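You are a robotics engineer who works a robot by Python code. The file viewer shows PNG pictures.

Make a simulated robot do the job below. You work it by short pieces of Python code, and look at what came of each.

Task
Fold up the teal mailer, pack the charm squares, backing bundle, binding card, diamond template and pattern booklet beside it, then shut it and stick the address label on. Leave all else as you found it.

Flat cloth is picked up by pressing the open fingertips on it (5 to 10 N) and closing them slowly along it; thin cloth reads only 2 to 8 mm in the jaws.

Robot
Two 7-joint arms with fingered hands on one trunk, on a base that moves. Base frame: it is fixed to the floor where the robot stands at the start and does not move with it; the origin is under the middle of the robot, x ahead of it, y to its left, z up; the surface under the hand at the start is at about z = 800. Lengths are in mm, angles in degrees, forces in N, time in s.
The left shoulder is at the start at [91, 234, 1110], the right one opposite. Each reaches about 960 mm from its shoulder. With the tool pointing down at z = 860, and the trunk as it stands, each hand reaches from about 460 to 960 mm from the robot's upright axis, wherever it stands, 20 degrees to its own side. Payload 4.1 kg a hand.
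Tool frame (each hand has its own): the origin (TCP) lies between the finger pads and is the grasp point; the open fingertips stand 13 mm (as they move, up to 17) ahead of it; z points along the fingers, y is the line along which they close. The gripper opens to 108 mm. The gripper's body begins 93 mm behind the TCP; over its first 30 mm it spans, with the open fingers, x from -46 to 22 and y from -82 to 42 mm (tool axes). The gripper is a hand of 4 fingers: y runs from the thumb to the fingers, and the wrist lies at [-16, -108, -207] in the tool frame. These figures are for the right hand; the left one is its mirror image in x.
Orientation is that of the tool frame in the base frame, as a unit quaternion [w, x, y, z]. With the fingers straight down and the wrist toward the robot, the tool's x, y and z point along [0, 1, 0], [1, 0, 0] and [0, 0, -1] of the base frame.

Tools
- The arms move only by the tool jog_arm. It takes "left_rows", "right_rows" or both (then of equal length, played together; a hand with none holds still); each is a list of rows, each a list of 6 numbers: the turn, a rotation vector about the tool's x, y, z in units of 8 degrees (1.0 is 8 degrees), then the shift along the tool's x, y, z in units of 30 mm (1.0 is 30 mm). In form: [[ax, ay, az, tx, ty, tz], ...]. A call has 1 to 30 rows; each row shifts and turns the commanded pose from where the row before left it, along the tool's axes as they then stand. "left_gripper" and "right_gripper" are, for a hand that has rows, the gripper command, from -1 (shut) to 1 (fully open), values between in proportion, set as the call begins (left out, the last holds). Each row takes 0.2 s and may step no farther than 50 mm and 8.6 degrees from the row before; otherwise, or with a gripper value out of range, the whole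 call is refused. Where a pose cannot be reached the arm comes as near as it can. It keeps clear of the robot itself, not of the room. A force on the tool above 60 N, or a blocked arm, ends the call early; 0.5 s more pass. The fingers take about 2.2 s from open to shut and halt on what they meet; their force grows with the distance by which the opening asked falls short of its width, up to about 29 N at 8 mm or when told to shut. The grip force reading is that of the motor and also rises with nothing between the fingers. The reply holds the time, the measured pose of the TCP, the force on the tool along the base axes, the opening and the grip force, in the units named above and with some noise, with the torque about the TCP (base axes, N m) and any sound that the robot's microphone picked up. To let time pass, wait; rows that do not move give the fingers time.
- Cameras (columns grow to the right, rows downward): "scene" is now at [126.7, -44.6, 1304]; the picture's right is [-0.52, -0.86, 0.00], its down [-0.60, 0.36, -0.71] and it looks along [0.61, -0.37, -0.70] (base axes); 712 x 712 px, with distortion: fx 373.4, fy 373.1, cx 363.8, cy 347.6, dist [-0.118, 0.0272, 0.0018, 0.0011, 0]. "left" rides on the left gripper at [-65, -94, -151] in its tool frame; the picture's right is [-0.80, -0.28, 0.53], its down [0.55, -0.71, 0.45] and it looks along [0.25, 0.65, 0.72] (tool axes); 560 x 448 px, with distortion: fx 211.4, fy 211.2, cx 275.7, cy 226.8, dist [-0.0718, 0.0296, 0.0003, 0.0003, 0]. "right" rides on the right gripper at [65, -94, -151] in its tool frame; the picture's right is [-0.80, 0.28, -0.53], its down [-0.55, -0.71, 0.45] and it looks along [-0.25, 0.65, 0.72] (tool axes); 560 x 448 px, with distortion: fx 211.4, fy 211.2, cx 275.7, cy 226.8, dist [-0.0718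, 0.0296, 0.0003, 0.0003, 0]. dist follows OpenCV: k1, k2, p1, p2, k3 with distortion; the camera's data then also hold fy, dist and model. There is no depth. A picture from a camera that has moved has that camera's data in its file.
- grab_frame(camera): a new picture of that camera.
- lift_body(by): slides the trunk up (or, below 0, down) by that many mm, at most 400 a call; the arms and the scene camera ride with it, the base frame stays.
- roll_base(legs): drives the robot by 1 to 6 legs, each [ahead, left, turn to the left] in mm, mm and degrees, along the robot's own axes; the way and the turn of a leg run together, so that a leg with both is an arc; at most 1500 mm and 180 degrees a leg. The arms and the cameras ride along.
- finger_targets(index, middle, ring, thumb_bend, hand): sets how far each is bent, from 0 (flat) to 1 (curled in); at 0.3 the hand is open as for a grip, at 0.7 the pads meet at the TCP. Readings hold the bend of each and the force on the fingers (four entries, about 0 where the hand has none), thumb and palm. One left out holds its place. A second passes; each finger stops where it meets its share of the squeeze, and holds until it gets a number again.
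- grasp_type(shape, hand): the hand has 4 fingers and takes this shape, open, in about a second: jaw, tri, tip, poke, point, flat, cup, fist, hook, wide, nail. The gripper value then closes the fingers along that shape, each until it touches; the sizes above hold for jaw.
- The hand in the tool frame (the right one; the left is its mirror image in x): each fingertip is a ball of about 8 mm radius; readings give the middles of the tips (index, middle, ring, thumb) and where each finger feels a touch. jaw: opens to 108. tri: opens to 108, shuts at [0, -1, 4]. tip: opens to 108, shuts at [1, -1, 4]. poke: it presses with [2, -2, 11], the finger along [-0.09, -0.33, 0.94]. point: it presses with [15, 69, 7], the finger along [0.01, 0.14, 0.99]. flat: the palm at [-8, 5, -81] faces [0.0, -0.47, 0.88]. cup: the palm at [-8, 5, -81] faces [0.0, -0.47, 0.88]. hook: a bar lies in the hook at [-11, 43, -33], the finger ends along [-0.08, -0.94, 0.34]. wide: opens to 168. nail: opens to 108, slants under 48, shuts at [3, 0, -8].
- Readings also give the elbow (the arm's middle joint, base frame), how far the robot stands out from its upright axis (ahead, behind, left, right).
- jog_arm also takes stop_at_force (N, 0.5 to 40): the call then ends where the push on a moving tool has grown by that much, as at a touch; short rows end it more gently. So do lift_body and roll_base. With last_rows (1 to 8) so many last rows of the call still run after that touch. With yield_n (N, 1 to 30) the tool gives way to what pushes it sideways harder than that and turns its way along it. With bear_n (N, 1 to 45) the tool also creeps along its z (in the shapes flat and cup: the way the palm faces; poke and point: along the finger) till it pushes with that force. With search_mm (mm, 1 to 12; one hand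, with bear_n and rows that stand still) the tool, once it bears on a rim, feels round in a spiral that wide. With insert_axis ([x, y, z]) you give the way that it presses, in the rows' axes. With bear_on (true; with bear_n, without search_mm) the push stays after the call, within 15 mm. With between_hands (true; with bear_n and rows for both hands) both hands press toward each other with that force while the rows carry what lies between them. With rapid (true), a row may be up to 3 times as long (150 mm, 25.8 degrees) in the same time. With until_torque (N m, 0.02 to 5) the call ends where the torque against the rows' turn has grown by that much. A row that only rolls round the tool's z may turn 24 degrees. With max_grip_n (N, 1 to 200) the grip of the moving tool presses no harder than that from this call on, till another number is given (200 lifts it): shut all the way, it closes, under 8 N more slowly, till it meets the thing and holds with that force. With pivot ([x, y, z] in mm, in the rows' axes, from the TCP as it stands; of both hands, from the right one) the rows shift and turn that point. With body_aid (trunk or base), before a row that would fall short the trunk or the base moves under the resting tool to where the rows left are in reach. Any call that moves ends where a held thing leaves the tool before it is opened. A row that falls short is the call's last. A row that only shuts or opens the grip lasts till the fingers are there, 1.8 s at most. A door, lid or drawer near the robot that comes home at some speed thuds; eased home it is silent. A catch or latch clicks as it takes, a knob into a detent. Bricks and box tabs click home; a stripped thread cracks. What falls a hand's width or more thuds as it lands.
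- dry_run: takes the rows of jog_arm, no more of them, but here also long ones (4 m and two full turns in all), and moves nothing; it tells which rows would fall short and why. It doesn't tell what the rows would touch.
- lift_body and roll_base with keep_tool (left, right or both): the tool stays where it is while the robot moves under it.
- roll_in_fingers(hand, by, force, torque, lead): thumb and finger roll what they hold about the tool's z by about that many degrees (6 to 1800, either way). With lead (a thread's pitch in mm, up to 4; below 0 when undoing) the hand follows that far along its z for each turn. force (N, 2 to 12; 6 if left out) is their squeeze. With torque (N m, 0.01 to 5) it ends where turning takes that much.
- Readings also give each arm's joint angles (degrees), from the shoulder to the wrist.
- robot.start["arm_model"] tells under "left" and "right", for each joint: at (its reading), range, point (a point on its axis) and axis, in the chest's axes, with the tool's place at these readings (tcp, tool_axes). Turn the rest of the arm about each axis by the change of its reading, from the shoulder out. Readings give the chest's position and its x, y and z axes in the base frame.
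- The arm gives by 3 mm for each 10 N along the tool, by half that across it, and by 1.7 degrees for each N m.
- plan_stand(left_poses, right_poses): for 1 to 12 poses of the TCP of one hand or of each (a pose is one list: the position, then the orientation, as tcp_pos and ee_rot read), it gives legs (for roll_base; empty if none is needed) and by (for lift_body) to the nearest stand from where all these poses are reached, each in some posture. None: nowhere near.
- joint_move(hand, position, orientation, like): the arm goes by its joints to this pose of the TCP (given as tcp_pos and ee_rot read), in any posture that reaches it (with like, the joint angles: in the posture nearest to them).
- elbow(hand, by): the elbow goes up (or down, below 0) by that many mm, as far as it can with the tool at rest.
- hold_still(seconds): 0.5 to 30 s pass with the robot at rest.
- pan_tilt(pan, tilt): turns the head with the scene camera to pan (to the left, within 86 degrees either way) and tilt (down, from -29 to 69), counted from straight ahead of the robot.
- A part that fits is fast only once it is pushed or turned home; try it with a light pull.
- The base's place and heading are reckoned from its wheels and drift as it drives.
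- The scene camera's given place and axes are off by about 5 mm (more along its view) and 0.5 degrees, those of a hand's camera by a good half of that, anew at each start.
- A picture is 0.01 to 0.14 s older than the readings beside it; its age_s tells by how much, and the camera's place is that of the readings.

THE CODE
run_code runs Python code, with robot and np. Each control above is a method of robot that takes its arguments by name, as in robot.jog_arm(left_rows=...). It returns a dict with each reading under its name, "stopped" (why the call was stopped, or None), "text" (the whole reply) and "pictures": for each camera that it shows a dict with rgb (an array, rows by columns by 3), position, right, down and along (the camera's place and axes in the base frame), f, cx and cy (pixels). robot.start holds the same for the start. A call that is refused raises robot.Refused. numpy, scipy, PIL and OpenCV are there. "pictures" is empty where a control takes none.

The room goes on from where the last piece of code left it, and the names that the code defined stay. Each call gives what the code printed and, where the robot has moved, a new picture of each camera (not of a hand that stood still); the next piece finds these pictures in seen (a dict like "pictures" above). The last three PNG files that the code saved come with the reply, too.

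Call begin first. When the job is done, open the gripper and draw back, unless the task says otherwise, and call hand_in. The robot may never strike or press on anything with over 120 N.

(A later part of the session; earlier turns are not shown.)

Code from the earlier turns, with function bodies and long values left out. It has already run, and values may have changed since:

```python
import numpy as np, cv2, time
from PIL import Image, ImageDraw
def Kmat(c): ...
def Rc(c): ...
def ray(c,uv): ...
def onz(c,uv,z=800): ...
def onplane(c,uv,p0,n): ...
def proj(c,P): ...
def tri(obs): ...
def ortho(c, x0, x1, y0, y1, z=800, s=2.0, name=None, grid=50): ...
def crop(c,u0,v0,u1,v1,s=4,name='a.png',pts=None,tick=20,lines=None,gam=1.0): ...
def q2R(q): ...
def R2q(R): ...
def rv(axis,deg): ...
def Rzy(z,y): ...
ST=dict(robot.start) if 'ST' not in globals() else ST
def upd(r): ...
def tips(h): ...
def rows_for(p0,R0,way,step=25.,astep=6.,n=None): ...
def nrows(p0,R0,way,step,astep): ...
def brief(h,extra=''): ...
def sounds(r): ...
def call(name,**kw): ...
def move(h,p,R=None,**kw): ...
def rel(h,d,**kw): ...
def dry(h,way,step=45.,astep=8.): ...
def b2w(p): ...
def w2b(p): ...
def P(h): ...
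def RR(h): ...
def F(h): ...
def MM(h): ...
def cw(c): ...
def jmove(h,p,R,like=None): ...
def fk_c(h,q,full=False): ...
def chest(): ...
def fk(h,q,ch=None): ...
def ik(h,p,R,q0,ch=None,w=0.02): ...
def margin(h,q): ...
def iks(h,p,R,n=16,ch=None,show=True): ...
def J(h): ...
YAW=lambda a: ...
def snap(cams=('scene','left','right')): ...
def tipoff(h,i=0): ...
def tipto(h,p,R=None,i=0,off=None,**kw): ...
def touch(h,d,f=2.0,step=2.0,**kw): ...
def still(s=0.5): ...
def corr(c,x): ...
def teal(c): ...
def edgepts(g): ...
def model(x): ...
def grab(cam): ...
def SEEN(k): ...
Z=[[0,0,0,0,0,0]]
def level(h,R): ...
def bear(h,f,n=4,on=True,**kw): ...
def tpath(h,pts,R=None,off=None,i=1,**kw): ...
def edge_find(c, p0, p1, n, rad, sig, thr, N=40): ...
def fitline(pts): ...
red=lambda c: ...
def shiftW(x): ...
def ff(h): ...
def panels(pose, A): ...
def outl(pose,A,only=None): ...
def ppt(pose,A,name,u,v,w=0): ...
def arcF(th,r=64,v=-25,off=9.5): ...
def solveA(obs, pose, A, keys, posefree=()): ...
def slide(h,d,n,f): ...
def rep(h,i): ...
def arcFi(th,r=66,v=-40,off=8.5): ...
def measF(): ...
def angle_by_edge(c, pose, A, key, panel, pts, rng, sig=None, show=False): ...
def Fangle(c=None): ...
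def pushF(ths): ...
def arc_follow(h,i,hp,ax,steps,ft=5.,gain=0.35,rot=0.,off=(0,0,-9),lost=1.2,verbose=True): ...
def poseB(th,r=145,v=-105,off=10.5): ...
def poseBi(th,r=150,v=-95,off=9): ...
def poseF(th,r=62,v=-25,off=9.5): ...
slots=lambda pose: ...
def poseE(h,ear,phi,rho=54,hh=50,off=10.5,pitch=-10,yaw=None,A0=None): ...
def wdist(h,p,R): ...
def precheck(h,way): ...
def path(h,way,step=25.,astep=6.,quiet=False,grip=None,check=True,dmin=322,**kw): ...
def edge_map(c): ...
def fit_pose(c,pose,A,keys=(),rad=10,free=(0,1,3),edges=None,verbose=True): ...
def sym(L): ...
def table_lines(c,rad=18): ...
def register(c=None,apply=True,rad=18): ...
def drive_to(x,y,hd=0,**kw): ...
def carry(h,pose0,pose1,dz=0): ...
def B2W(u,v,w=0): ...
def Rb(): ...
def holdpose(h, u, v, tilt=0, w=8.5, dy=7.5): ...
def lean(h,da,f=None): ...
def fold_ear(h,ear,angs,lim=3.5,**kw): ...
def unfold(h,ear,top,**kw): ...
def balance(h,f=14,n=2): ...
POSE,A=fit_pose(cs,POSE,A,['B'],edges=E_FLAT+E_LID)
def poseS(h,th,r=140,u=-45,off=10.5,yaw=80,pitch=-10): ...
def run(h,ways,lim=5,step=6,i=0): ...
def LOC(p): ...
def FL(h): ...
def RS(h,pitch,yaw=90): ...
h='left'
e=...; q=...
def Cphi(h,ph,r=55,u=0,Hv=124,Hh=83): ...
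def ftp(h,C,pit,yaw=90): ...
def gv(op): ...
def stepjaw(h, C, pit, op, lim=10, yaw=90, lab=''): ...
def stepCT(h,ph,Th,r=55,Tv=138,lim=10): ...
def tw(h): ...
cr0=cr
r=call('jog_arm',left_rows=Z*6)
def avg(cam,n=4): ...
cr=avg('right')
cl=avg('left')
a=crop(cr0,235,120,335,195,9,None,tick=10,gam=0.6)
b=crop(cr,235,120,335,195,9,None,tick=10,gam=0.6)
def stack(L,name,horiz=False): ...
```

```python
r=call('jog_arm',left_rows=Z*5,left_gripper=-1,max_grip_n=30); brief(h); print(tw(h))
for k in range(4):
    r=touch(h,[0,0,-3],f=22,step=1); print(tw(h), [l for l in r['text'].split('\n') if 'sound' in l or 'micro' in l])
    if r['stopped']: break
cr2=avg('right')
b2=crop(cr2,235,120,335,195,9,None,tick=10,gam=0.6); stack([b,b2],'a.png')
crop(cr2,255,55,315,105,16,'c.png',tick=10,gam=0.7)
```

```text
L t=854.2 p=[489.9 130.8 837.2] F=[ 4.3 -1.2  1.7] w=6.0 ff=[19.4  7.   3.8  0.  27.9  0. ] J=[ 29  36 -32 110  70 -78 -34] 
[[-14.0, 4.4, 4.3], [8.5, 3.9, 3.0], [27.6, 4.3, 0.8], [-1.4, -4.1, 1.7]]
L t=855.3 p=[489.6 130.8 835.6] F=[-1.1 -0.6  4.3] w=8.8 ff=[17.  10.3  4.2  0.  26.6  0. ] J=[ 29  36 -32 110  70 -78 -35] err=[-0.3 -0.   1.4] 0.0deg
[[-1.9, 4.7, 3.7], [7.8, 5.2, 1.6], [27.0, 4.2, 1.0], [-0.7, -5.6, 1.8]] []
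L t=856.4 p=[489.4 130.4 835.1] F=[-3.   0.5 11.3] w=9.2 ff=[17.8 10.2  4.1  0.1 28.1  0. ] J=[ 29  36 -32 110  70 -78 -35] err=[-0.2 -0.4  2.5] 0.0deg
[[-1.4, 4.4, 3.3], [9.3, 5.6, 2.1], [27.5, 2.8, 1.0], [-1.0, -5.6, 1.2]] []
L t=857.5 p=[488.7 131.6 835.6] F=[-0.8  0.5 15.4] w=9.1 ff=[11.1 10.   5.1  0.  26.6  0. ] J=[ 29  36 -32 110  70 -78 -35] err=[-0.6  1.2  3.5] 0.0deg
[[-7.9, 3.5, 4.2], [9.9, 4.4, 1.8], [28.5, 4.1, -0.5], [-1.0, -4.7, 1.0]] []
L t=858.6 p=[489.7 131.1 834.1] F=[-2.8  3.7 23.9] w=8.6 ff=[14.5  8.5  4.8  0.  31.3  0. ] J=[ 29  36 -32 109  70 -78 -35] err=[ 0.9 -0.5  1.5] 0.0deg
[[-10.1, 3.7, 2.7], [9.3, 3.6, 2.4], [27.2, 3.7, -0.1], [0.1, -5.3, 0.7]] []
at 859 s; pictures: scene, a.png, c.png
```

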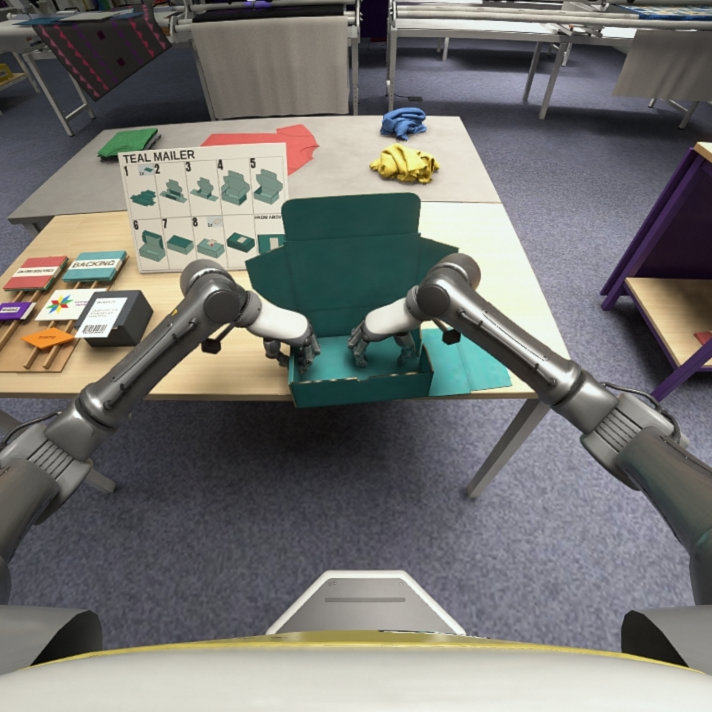

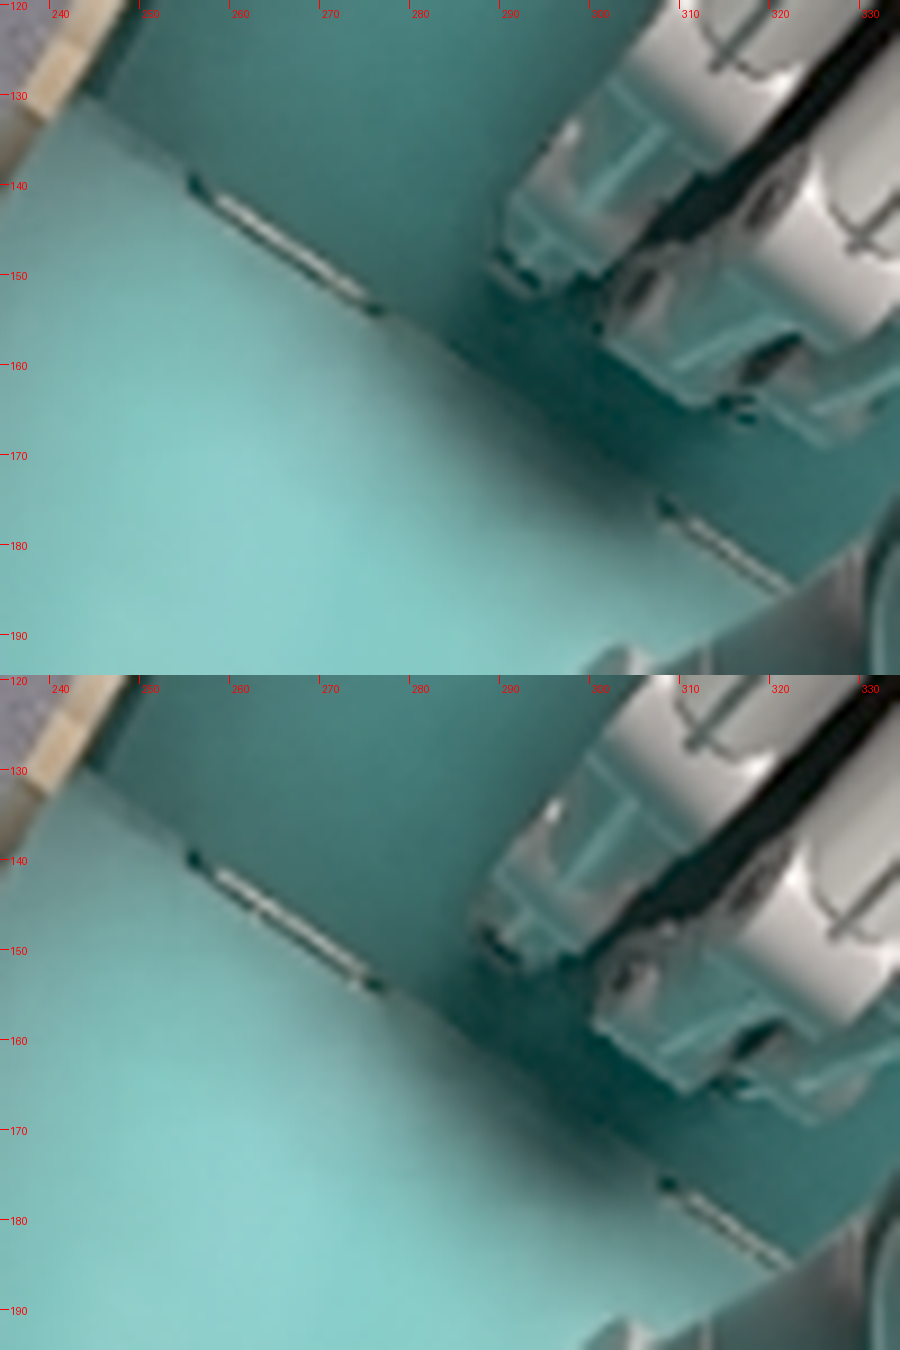

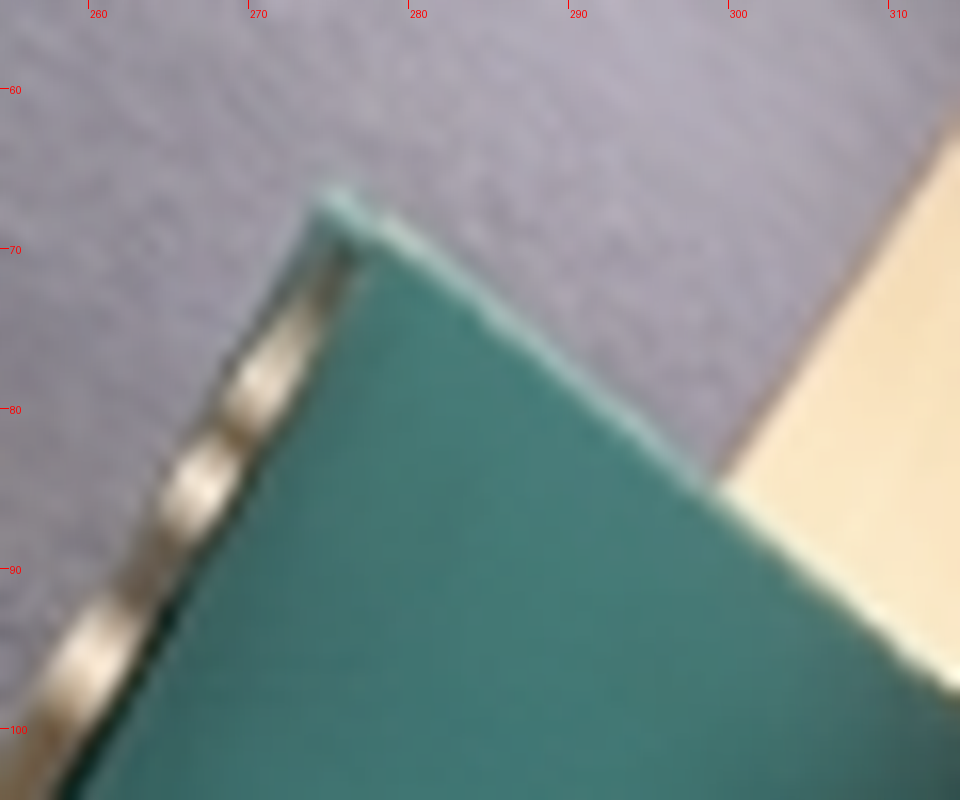

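```python
print([k for k in ST.keys() if not k.startswith(('left','right'))])
for k in range(6):
    if F(h)[2]<3: break
    call('jog_arm',left_rows=[[0,0,0,0,0,-2/30]]+Z)
brief(h)
L=[]
for op in (6,10,14,18,23):
    r=call('jog_arm',left_rows=[[0,0,0,0,(1.0 if op>10 else 0)/30,0]]+Z*4,left_gripper=gv(op)); brief(h); print(op,tw(h))
    L.append(crop(avg('right',2),240,128,290,165,12,None,tick=10,gam=0.6))
stack(L[:3],'a.png'); stack(L[3:],'b.png')
```

```text
['stopped', 'text', 'time', 'trunk travel left (down, up)', 'robot x, y, heading', 'stands out', 'chest position', 'chest axes', 'head pan, tilt', 'pictures', 'arm_model', 'taken', 'stopped in row 19 (left hand)', 'stopped in row 16 (left hand)', 'stopped in row 4 (right hand)']
L t=864.0 p=[489.4 131.4 837. ] F=[ 2.3  0.  -0.3] w=6.6 ff=[14.3  7.9  4.7  0.1 27.3  0. ] J=[ 29  36 -32 110  70 -78 -34] 
L t=865.5 p=[489.3 130.9 837.3] F=[-0.9 -1.1  1. ] w=8.3 ff=[1.8 0.5 1.2 0.1 2.3 0.1] J=[ 29  36 -32 110  70 -78 -34] 
6 [[-8.1, 3.4, 4.3], [9.3, 3.9, 4.1], [27.4, 3.9, 0.7], [-0.5, -5.7, 3.1]]
L t=867.4 p=[489.8 131.9 836.7] F=[ 0.1 -2.1  0. ] w=10.3 ff=[0.8 0.5 0.4 0.1 0.  0. ] J=[ 29  36 -32 110  70 -78 -34] 
10 [[-7.6, 5.4, 3.5], [8.5, 5.4, 3.9], [28.2, 5.3, 0.6], None]
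L t=868.5 p=[488.5 131.6 835.2] F=[ 0.3 -2.2  0.7] w=12.8 ff=[0.6 0.1 0.2 0.1 0.1 0.1] J=[ 29  36 -32 110  70 -78 -34] 
14 [[-7.9, 6.7, 5.2], None, None, None]
L t=869.6 p=[489.4 131.3 835.9] F=[-0.3 -0.6  1. ] w=17.2 ff=[0.5 0.3 0.2 0.  0.1 0. ] J=[ 29  36 -32 110  70 -78 -34] 
18 [[-8.0, 8.6, 4.7], None, None, None]
L t=870.7 p=[489.6 128.6 836.8] F=[-0.2 -1.3  0.5] w=24.2 ff=[0.3 0.5 0.  0.1 0.  0. ] J=[ 29  36 -32 110  70 -78 -34] 
23 [[-9.3, 13.6, 6.3], [10.4, 13.0, 5.8], None, None]
at 871 s; pictures: scene, left, a.png, b.png
```

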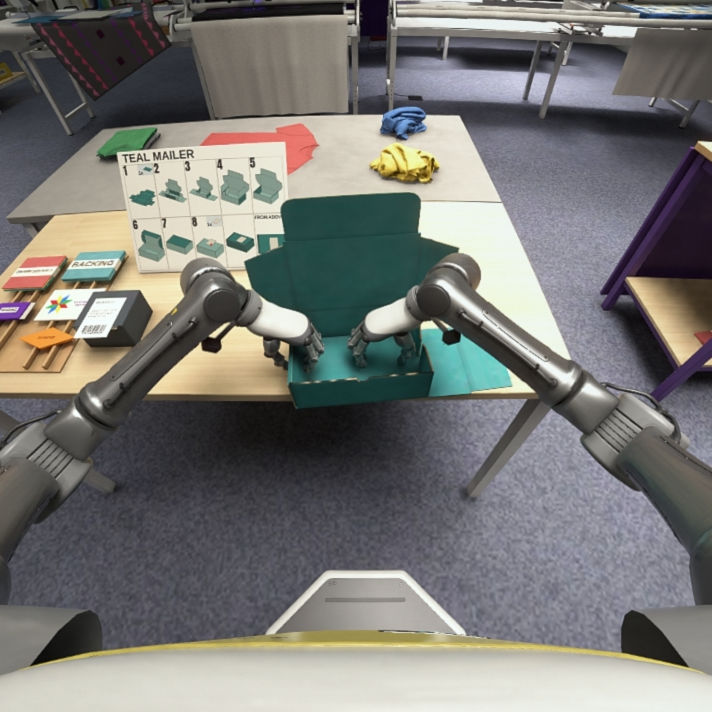

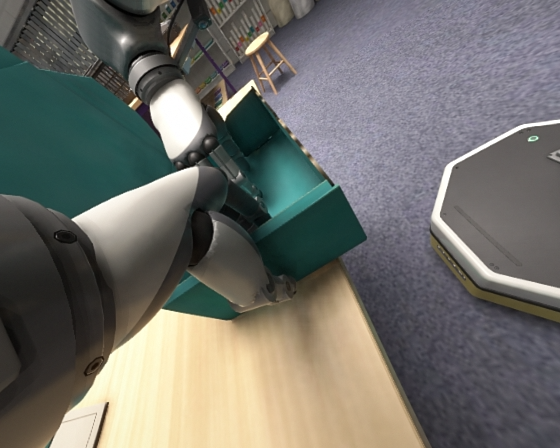

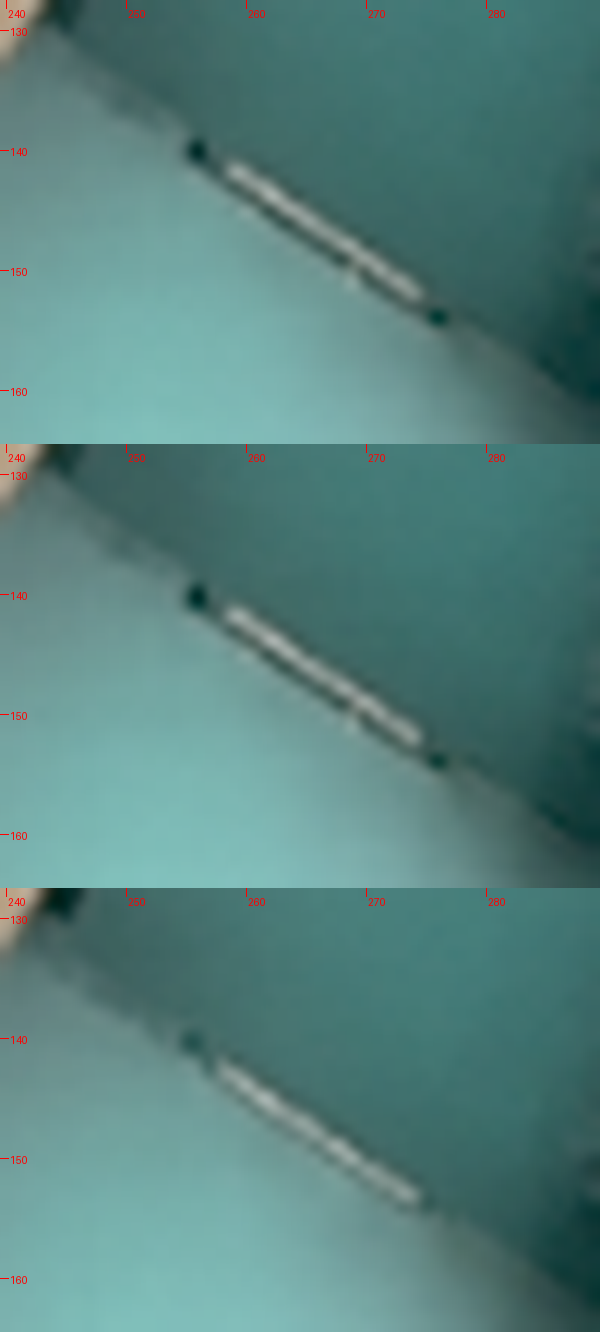

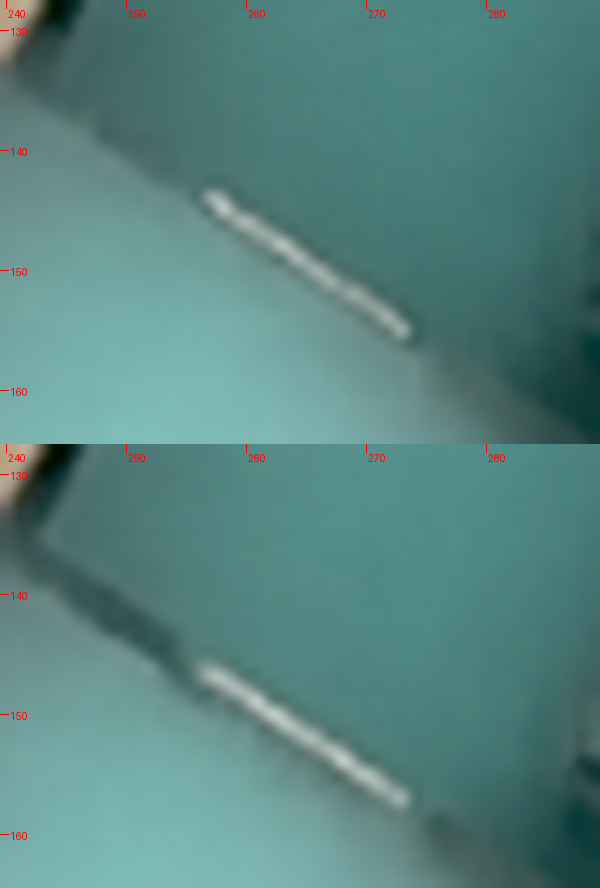

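```python
R=RS('left',0)
path('left',[(B2W(14,123,36),R)],step=4,stop_at_force=6)
path('left',[(B2W(14,125.5,36),R)],step=1.5,grip=gv(5),max_grip_n=8); still(1.0); brief('left'); print(tw('left'))
# right hand out
rel('right',[0,0,12],step=3); rel('right',[-5,0,110],step=20)
Rp=Rb()@YAW(20)@rv([1,0,0],-22); pp=B2W(-45,120,110)-Rp@np.array([2,-2,11.])
q,e=ik('right',pp,Rp,J('right')); print(np.round(q),e,margin('right',q),wdist('right',pp,Rp))
call('grasp_type',shape='poke',hand='right'); still(1.0); print(ST['right_fingertips'])
dry('right',[(pp+[-20,-30,40],Rp),(pp,Rp),(pp-[0,0,28],Rp)])
```

```text
L t=872.3 p=[512.8 129.9 837.1] F=[0.2 0.2 0.7] w=23.5 ff=[0.2 0.4 0.1 0.  0.1 0. ] J=[ 32  35 -32 105  71 -78 -36] err=[ 0.3 -0.3 -0.9] 0.2deg
L t=873.2 p=[512.2 133.  837. ] F=[ 0.6  0.2 -0.1] w=14.8 ff=[0.9 0.  0.5 0.  1.8 0. ] J=[ 32  35 -32 106  71 -78 -36] err=[-0.   0.3 -1. ] 0.3deg
L t=874.2 p=[512.6 133.2 838.2] F=[-0.6  1.4  0.1] w=11.1 ff=[2.4 0.9 0.7 0.  5.1 0. ] J=[ 32  36 -32 106  71 -78 -36] 
[[-9.2, 4.7, 3.2], [8.9, 4.3, 2.3], [28.2, 5.4, -0.3], [-0.8, -3.9, 2.2]]
   STOP: stopped in row 3 (right hand): the held thing left the tool; the commanded pose is now the measured one
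R t=875.1 p=[515.3 -37.9 816.9] F=[-0.2  0.2  0. ] w=62.0 ff=[0.1 0.  0.  0.1 0.  0.1] J=[ 37  27 -40 100  66 -75 -34] err=[  0.6   0.2 -11.7] 0.0deg
Traceback (most recent call last):
  File "code95", line 5, in <module>
    rel('right',[0,0,12],step=3); rel('right',[-5,0,110],step=20)
    ~~~^^^^^^^^^^^^^^^^^^^^^^^^^
RuntimeError: stopped: stopped in row 3 (right hand): the held thing left the tool; the commanded pose is now the measured one
at 875 s; pictures: scene, left
```

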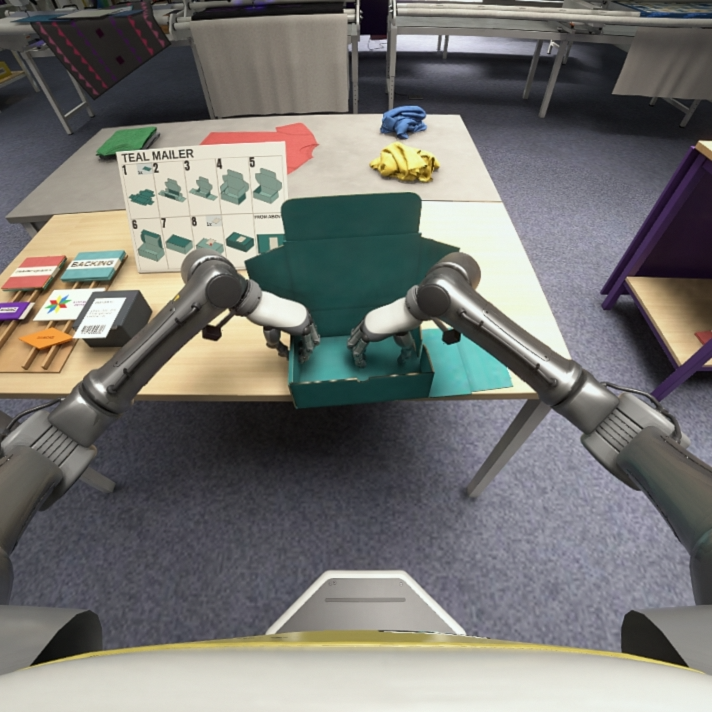

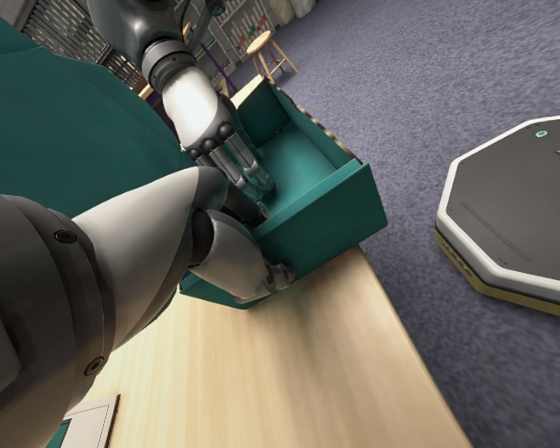

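```python
rel('right',[0,0,12],step=3); rel('right',[-5,0,110],step=20)
Rp=Rb()@YAW(20)@rv([1,0,0],-22); pp=B2W(-45,120,110)-Rp@np.array([2,-2,11.])
q,e=ik('right',pp,Rp,J('right')); print(np.round(q),e,margin('right',q),wdist('right',pp,Rp))
call('grasp_type',shape='poke',hand='right'); still(1.0); print(ST['right_fingertips'])
r=dry('right',[(pp+[-20,-30,40],Rp),(pp,Rp),(pp-[0,0,28],Rp)])
```

```text
R t=876.4 p=[514.8 -38.2 827.4] F=[0.  0.5 1.3] w=62.1 ff=[0.  0.  0.  0.1 0.  0. ] J=[ 37  27 -40 101  66 -76 -33] err=[-0.4 -0.3 -1.5] 0.0deg
R t=878.1 p=[510.  -37.6 936.4] F=[-0.4  0.3 -0.5] w=62.1 ff=[0.1 0.1 0.  0.  0.1 0. ] J=[ 44  30 -35 110  72 -84 -22] err=[ 0.2  0.6 -1. ] 0.0deg
[ 17.  -3. -53. 114. -20. -76.  33.] 0.02755222818290875 20.09110189208611 420.30225806748246
[[1.3, 0.9, 3.2], [-10.0, -3.2, -50.6], [-27.2, -8.6, -59.8], [6.4, -2.8, -44.2]]
every row is in reach
right fingertips at the last pose, as now bent (base frame): [[209.0, -451.0, 893.0], [185.0, -465.0, 942.0], [180.0, -483.0, 948.0], [187.0, -449.0, 936.0]]
at 881 s; pictures: scene, right
```

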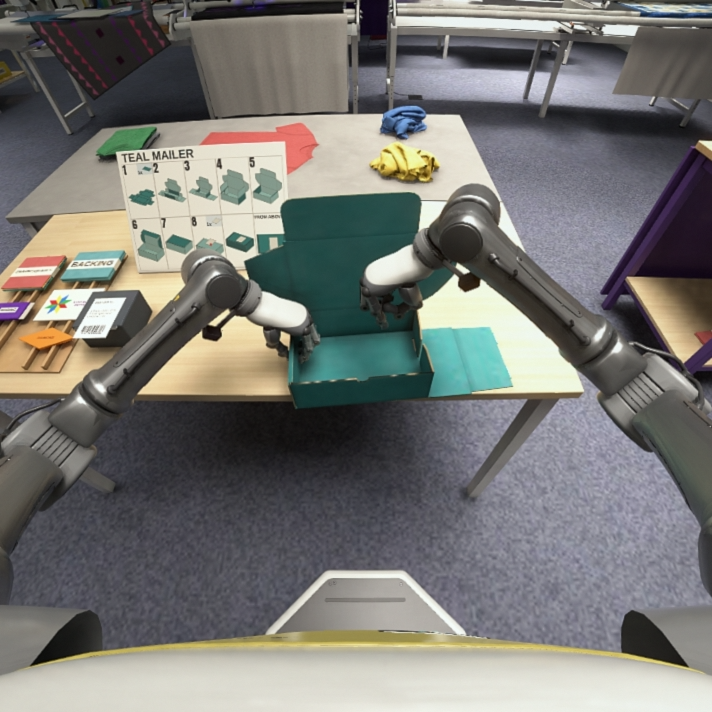

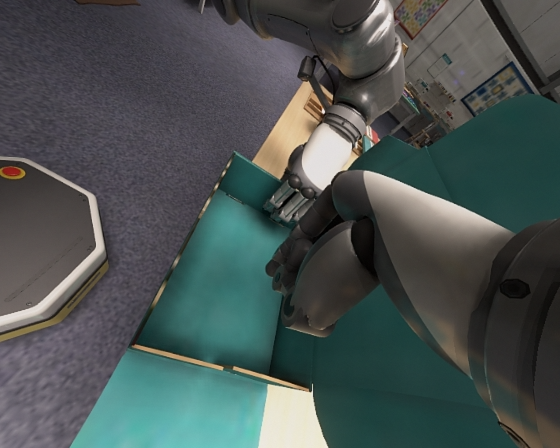

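```python
path('right',[(pp+[-30,-50,35],Rp),(pp+[-8,0,0],Rp)],step=15,astep=4,stop_at_force=6); still(0.5)
cr=avg('right'); cl=avg('left'); A.update(oL=90,sL=90,iL=90)
crop(cr,160,130,380,330,5,'c.png',tick=20,gam=0.7)
crop(cl,250,120,400,270,7,'b.png',tick=20,gam=0.7)
print(LOC(tips('right'))[0], proj(cr,B2W(-80,121,83)))
```

```text
R t=889.4 p=[445.1 119.5 923. ] F=[ 0.3 -0.8 -0.3] w=0.1 ff=[0.  0.1 0.  0.  0.1 0.1] J=[ 30   9 -64 118 -16 -82  53] err=[0.4 0.5 0.1] 0.3deg
[-52.5 120.2 118.5] [235.5 306.6]
at 890 s; pictures: scene, right, c.png, b.png
```

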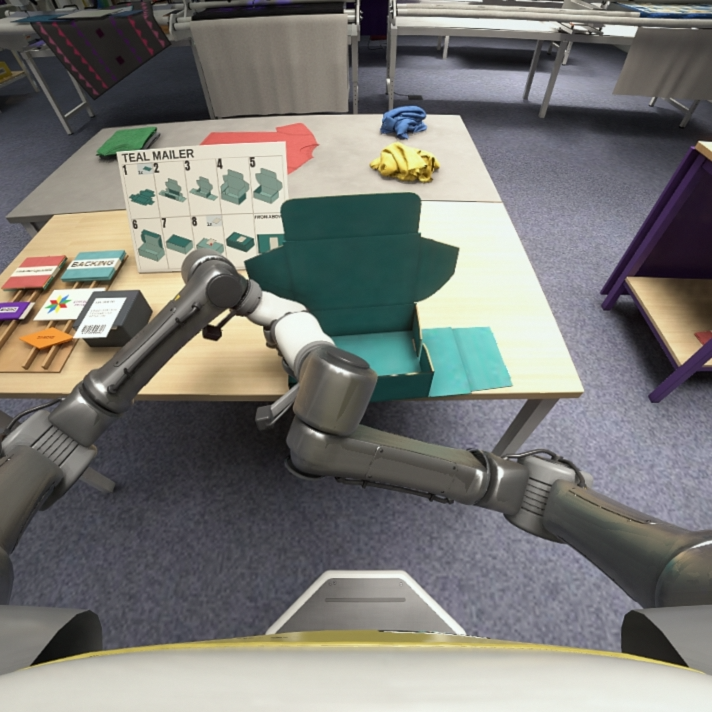

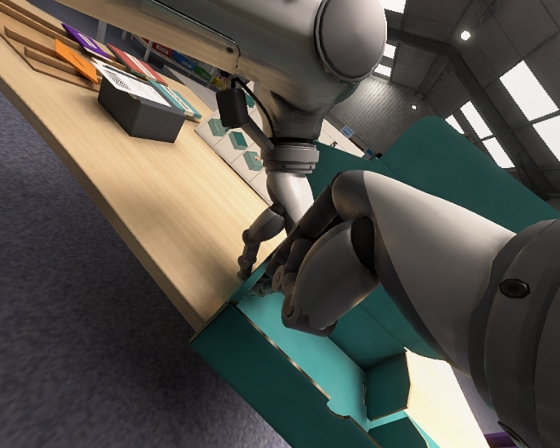

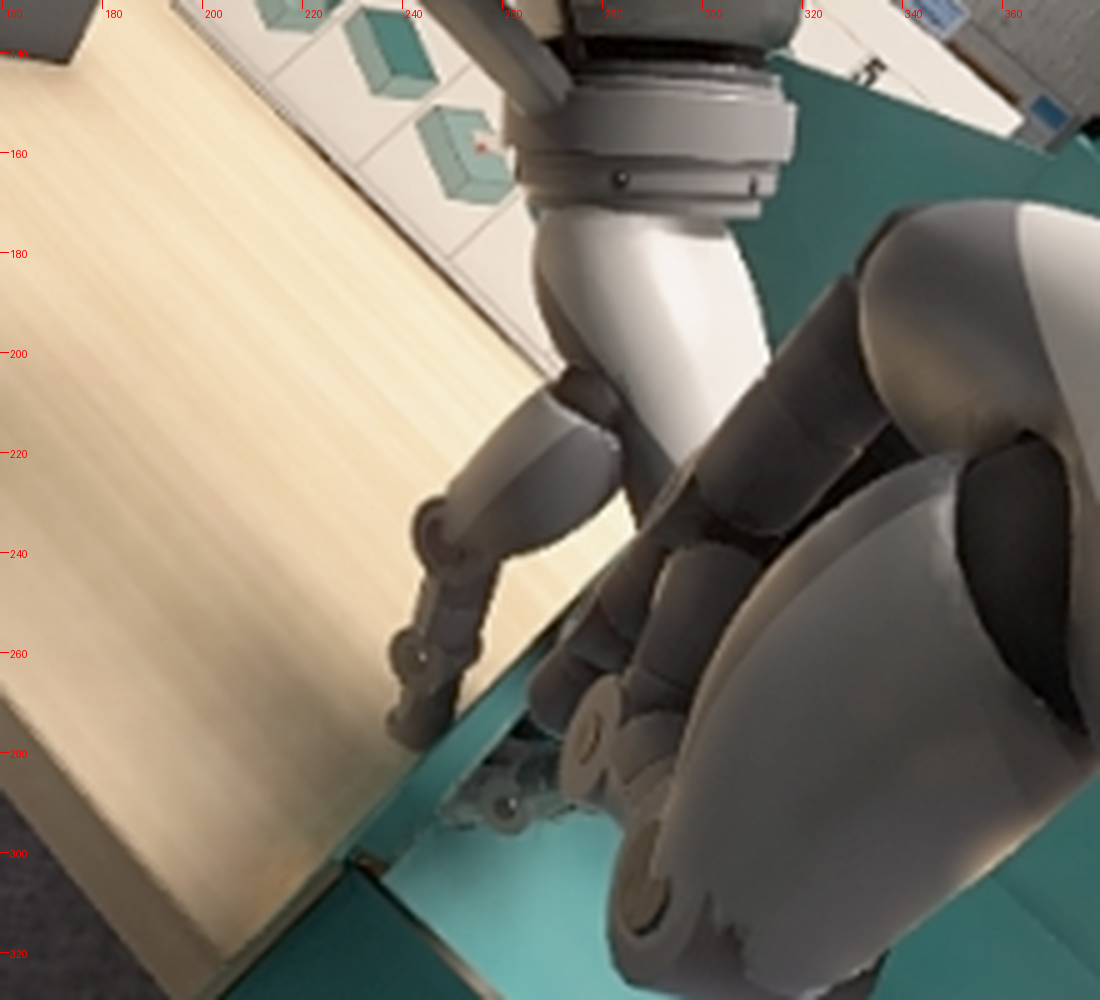

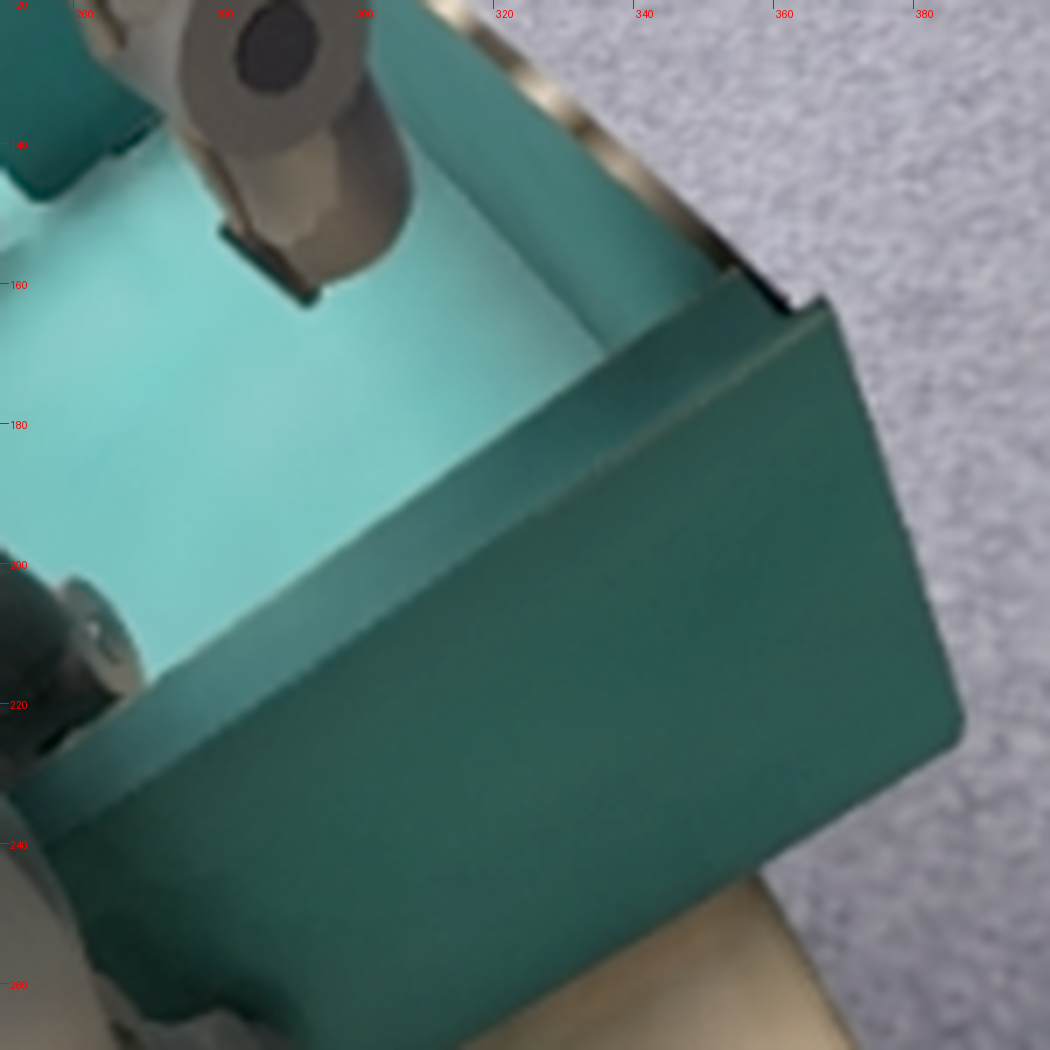

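```python
crop(cr,215,280,260,325,22,'c.png',tick=5,gam=0.6)
crop(cl,340,145,380,180,24,'b.png',tick=5,gam=0.6)
print(LOC(cr['position']),LOC(cl['position']))
```

```text
[-208.1  130.8  224.7] [-48.4 222.5 187.9]
at 890 s; pictures: c.png, b.png
```

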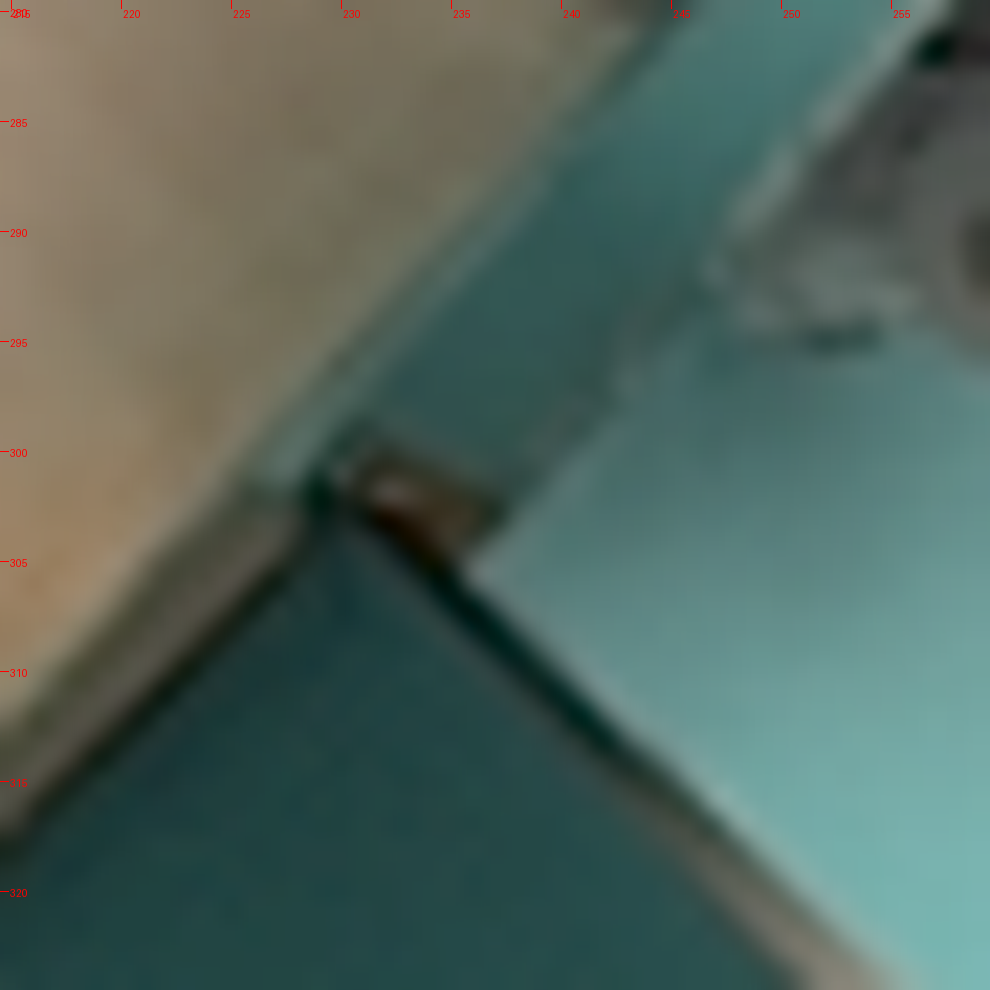

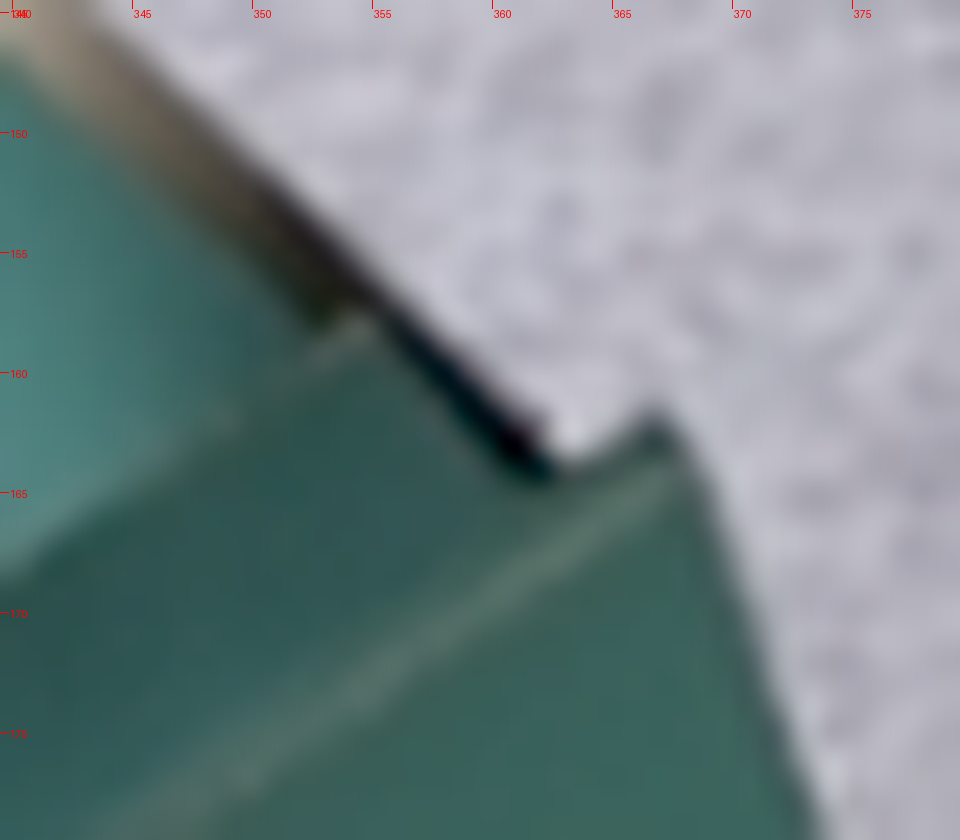

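```python
x,e=tri([(cr,(237.6,302.8)),(cl,(355,157.5))]); print(LOC(x),e)
x2,e=tri([(cr,(225.8,301.7)),(cl,(368,163.5))]); print(LOC(x2),e)
vi=LOC(x)[1]
tipto('right',B2W(-45,vi+0.5,101),Rp,step=5,stop_at_force=5)
r=touch('right',[0,0,-14],f=3,step=1); print(LOC(tips('right'))[0],tw('right'))
for f in (8,14,20):
    r=touch('right',[0,0,-6],f=max(1,f-F('right')[2]),step=1); print(LOC(tips('right'))[0],tw('right'),FL('right'),FL('left'),ff('left'))
    if 'click' in r['text']: break
cr2=avg('right'); cl2=avg('left')
uv=proj(cr2,x).astype(int); crop(cr2,uv[0]-22,uv[1]-22,uv[0]+22,uv[1]+22,22,'c.png',tick=5,gam=0.6)
crop(cl2,280,120,400,220,8,'b.png',tick=10,gam=0.6)
```

```text
[-79.4 122.1  87.1] [0.1, 0.1]
[-83.4 129.5  83.3] [0.4, 0.4]
R t=891.2 p=[451.4 122.3 905.5] F=[ 0.2 -0.2  0.4] w=0.1 ff=[0.  0.  0.  0.1 0.1 0.1] J=[ 29   9 -64 115 -16 -78  54] err=[-1.1 -0.  -0.1] 0.3deg
   STOP: stopped in row 11 (right hand): the force on the tool changed by as much as was asked; the commanded pose now lies on the row's line, as far along as the tool got
R t=893.9 p=[451.2 121.4 897.2] F=[0.2 0.8 0.5] w=0.1 ff=[0.8 0.  0.1 0.  0.  0. ] J=[ 28  10 -65 114 -17 -77  54] err=[-0.2 -0.9  5.7] 0.0deg
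[-47.6 121.8  92.5] [[3.7, -2.1, 8.6], None, None, None]
   STOP: stopped in row 6 (right hand): the force on the tool changed by as much as was asked; the commanded pose now lies on the row's line, as far along as the tool got
R t=895.6 p=[451.3 121.9 896.9] F=[0.4 0.3 1.1] w=0.1 ff=[1.2 0.  0.  0.  0.  0. ] J=[ 28  10 -65 114 -17 -77  54] err=[0.1 0.5 5.7] 0.0deg
[-46.5 123.5  92.8] [[3.3, -0.8, 9.1], None, None, None] [0.5 0.2 1.1] [ 0.4 -0.6 -0.5] [3.9 1.1 1.2 0.  6.1 0. ]
R t=897.3 p=[451.4 121.4 897. ] F=[0.9 0.2 9.8] w=0.1 ff=[10.6  0.1  0.   0.   0.   0. ] J=[ 28  10 -65 114 -18 -76  54] err=[ 0.1 -0.5  6.1] 0.0deg
[-47.3 122.2  91.9] [[1.6, 1.3, 10.3], None, None, None] [0.9 0.1 9.8] [0.8 0.1 0.3] [4.  1.1 1.1 0.  6.1 0. ]
   STOP: stopped in row 6 (right hand): the force on the tool changed by as much as was asked; the commanded pose now lies on the row's line, as far along as the tool got
R t=899.2 p=[451.2 121.1 897.5] F=[1.1 0.8 2.6] w=0.1 ff=[2.8 0.1 0.  0.1 0.  0. ] J=[ 28  10 -64 114 -17 -76  54] err=[-0.2 -0.3  6.5] 0.0deg
[-48.7 122.1  92.2] [[4.6, -1.3, 9.3], None, None, None] [1.2 0.7 2.6] [-2.   0.3  2.1] [4.4 1.4 1.3 0.1 6.6 0.1]
at 899 s; pictures: scene, right, c.png, b.png
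```

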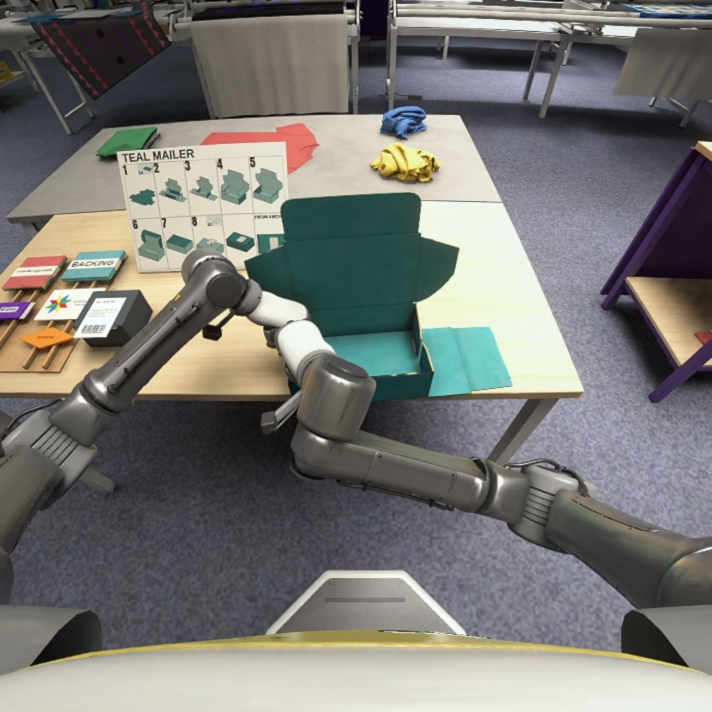

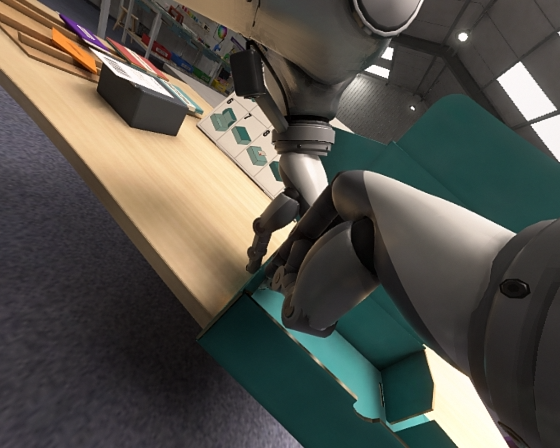

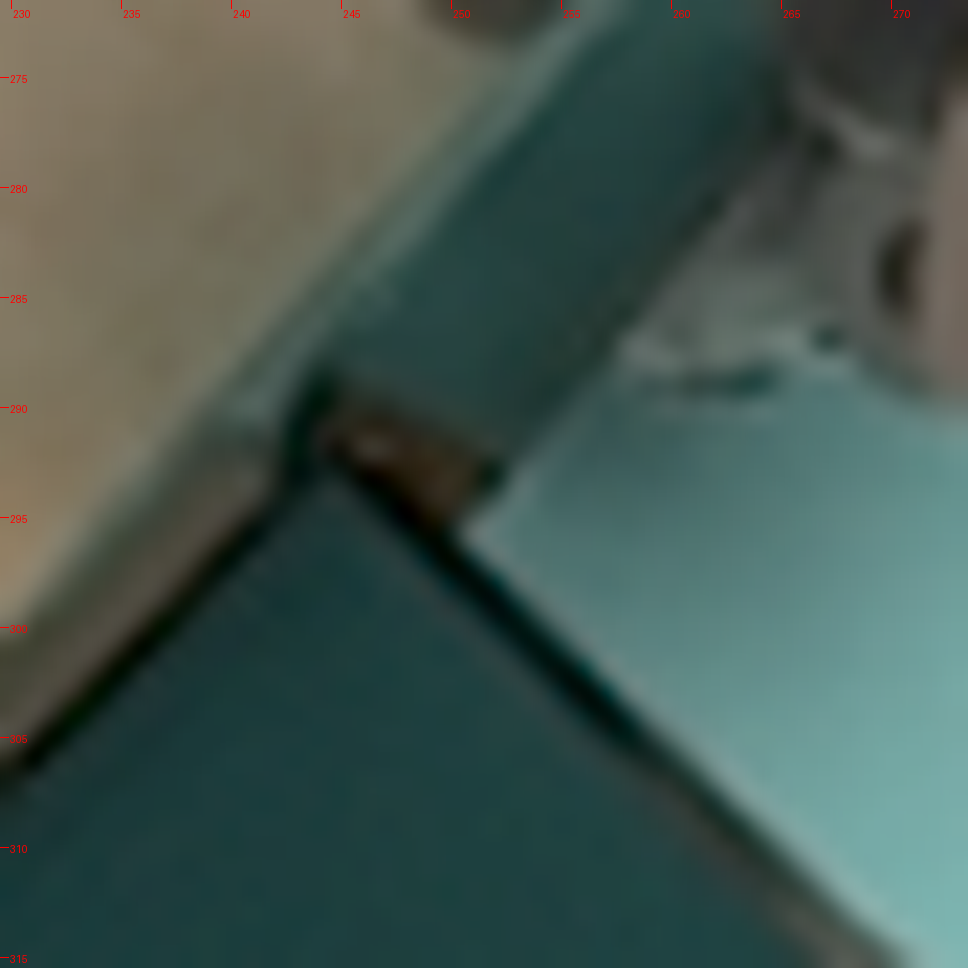

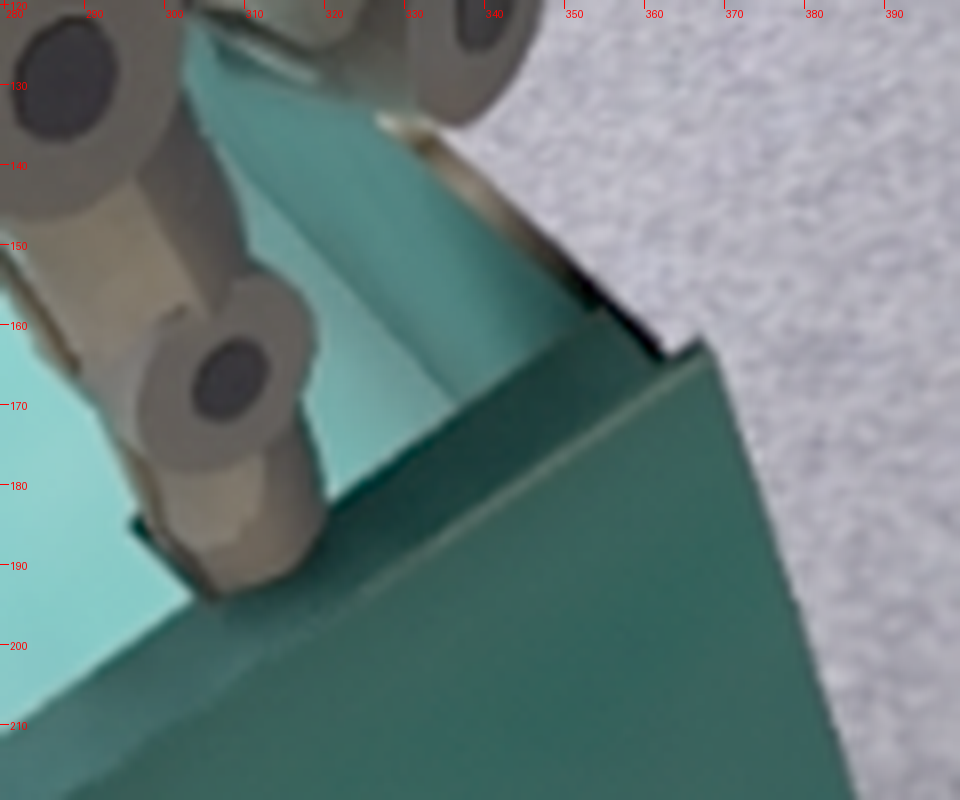

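```python
L=[]
for f in (12,20,28):
    r=bear('right',f,n=5); print(LOC(tips('right'))[0],tw('right')[0],FL('right'),FL('left'),ff('left'))
    cl2=avg('left',2); cr2=avg('right',2); uv=proj(cr2,x).astype(int)
    L.append(crop(cr2,uv[0]-18,uv[1]-12,uv[0]+18,uv[1]+12,18,None,tick=5,gam=0.6))
    if 'click' in r['text'] or r['stopped']: break
stack(L,'c.png'); crop(cl2,280,120,400,220,8,'b.png',tick=10,gam=0.6)
```

```text
R t=900.7 p=[452.  121.1 897.4] F=[-3.3 -1.4 11.9] w=0.1 ff=[12.4  0.   0.1  0.   0.   0.1] J=[ 28  10 -64 114 -18 -76  54] 
[-46.  122.6  92. ] [2.1, 3.3, 10.1] [-3.4 -1.1 11.9] [-0.1 -0.5  0.8] [4.3 1.4 1.3 0.  6.3 0.1]
R t=902.2 p=[451.7 121.  897.4] F=[-4.7 -1.2 20.7] w=0.1 ff=[21.1  0.1  0.   0.   0.1  0.1] J=[ 28  10 -64 114 -18 -76  54] 
[-45.6 121.9  93.3] [1.9, 3.5, 10.8] [-4.8 -0.7 20.7] [ 1.2 -0.3  0.4] [4.  1.2 1.1 0.  6.  0. ]
R t=903.7 p=[451.7 121.1 897.2] F=[-6.6 -2.5 27.4] w=0.1 ff=[27.1  0.   0.   0.1  0.1  0.1] J=[ 27  10 -64 113 -18 -75  54] 
[-45.7 122.   93.1] [2.2, 4.3, 10.9] [-6.8 -1.9 27.4] [ 2.1 -1.1  0.7] [3.8 1.1 0.6 0.1 5.9 0.1]
at 904 s; pictures: scene, c.png, b.png
```

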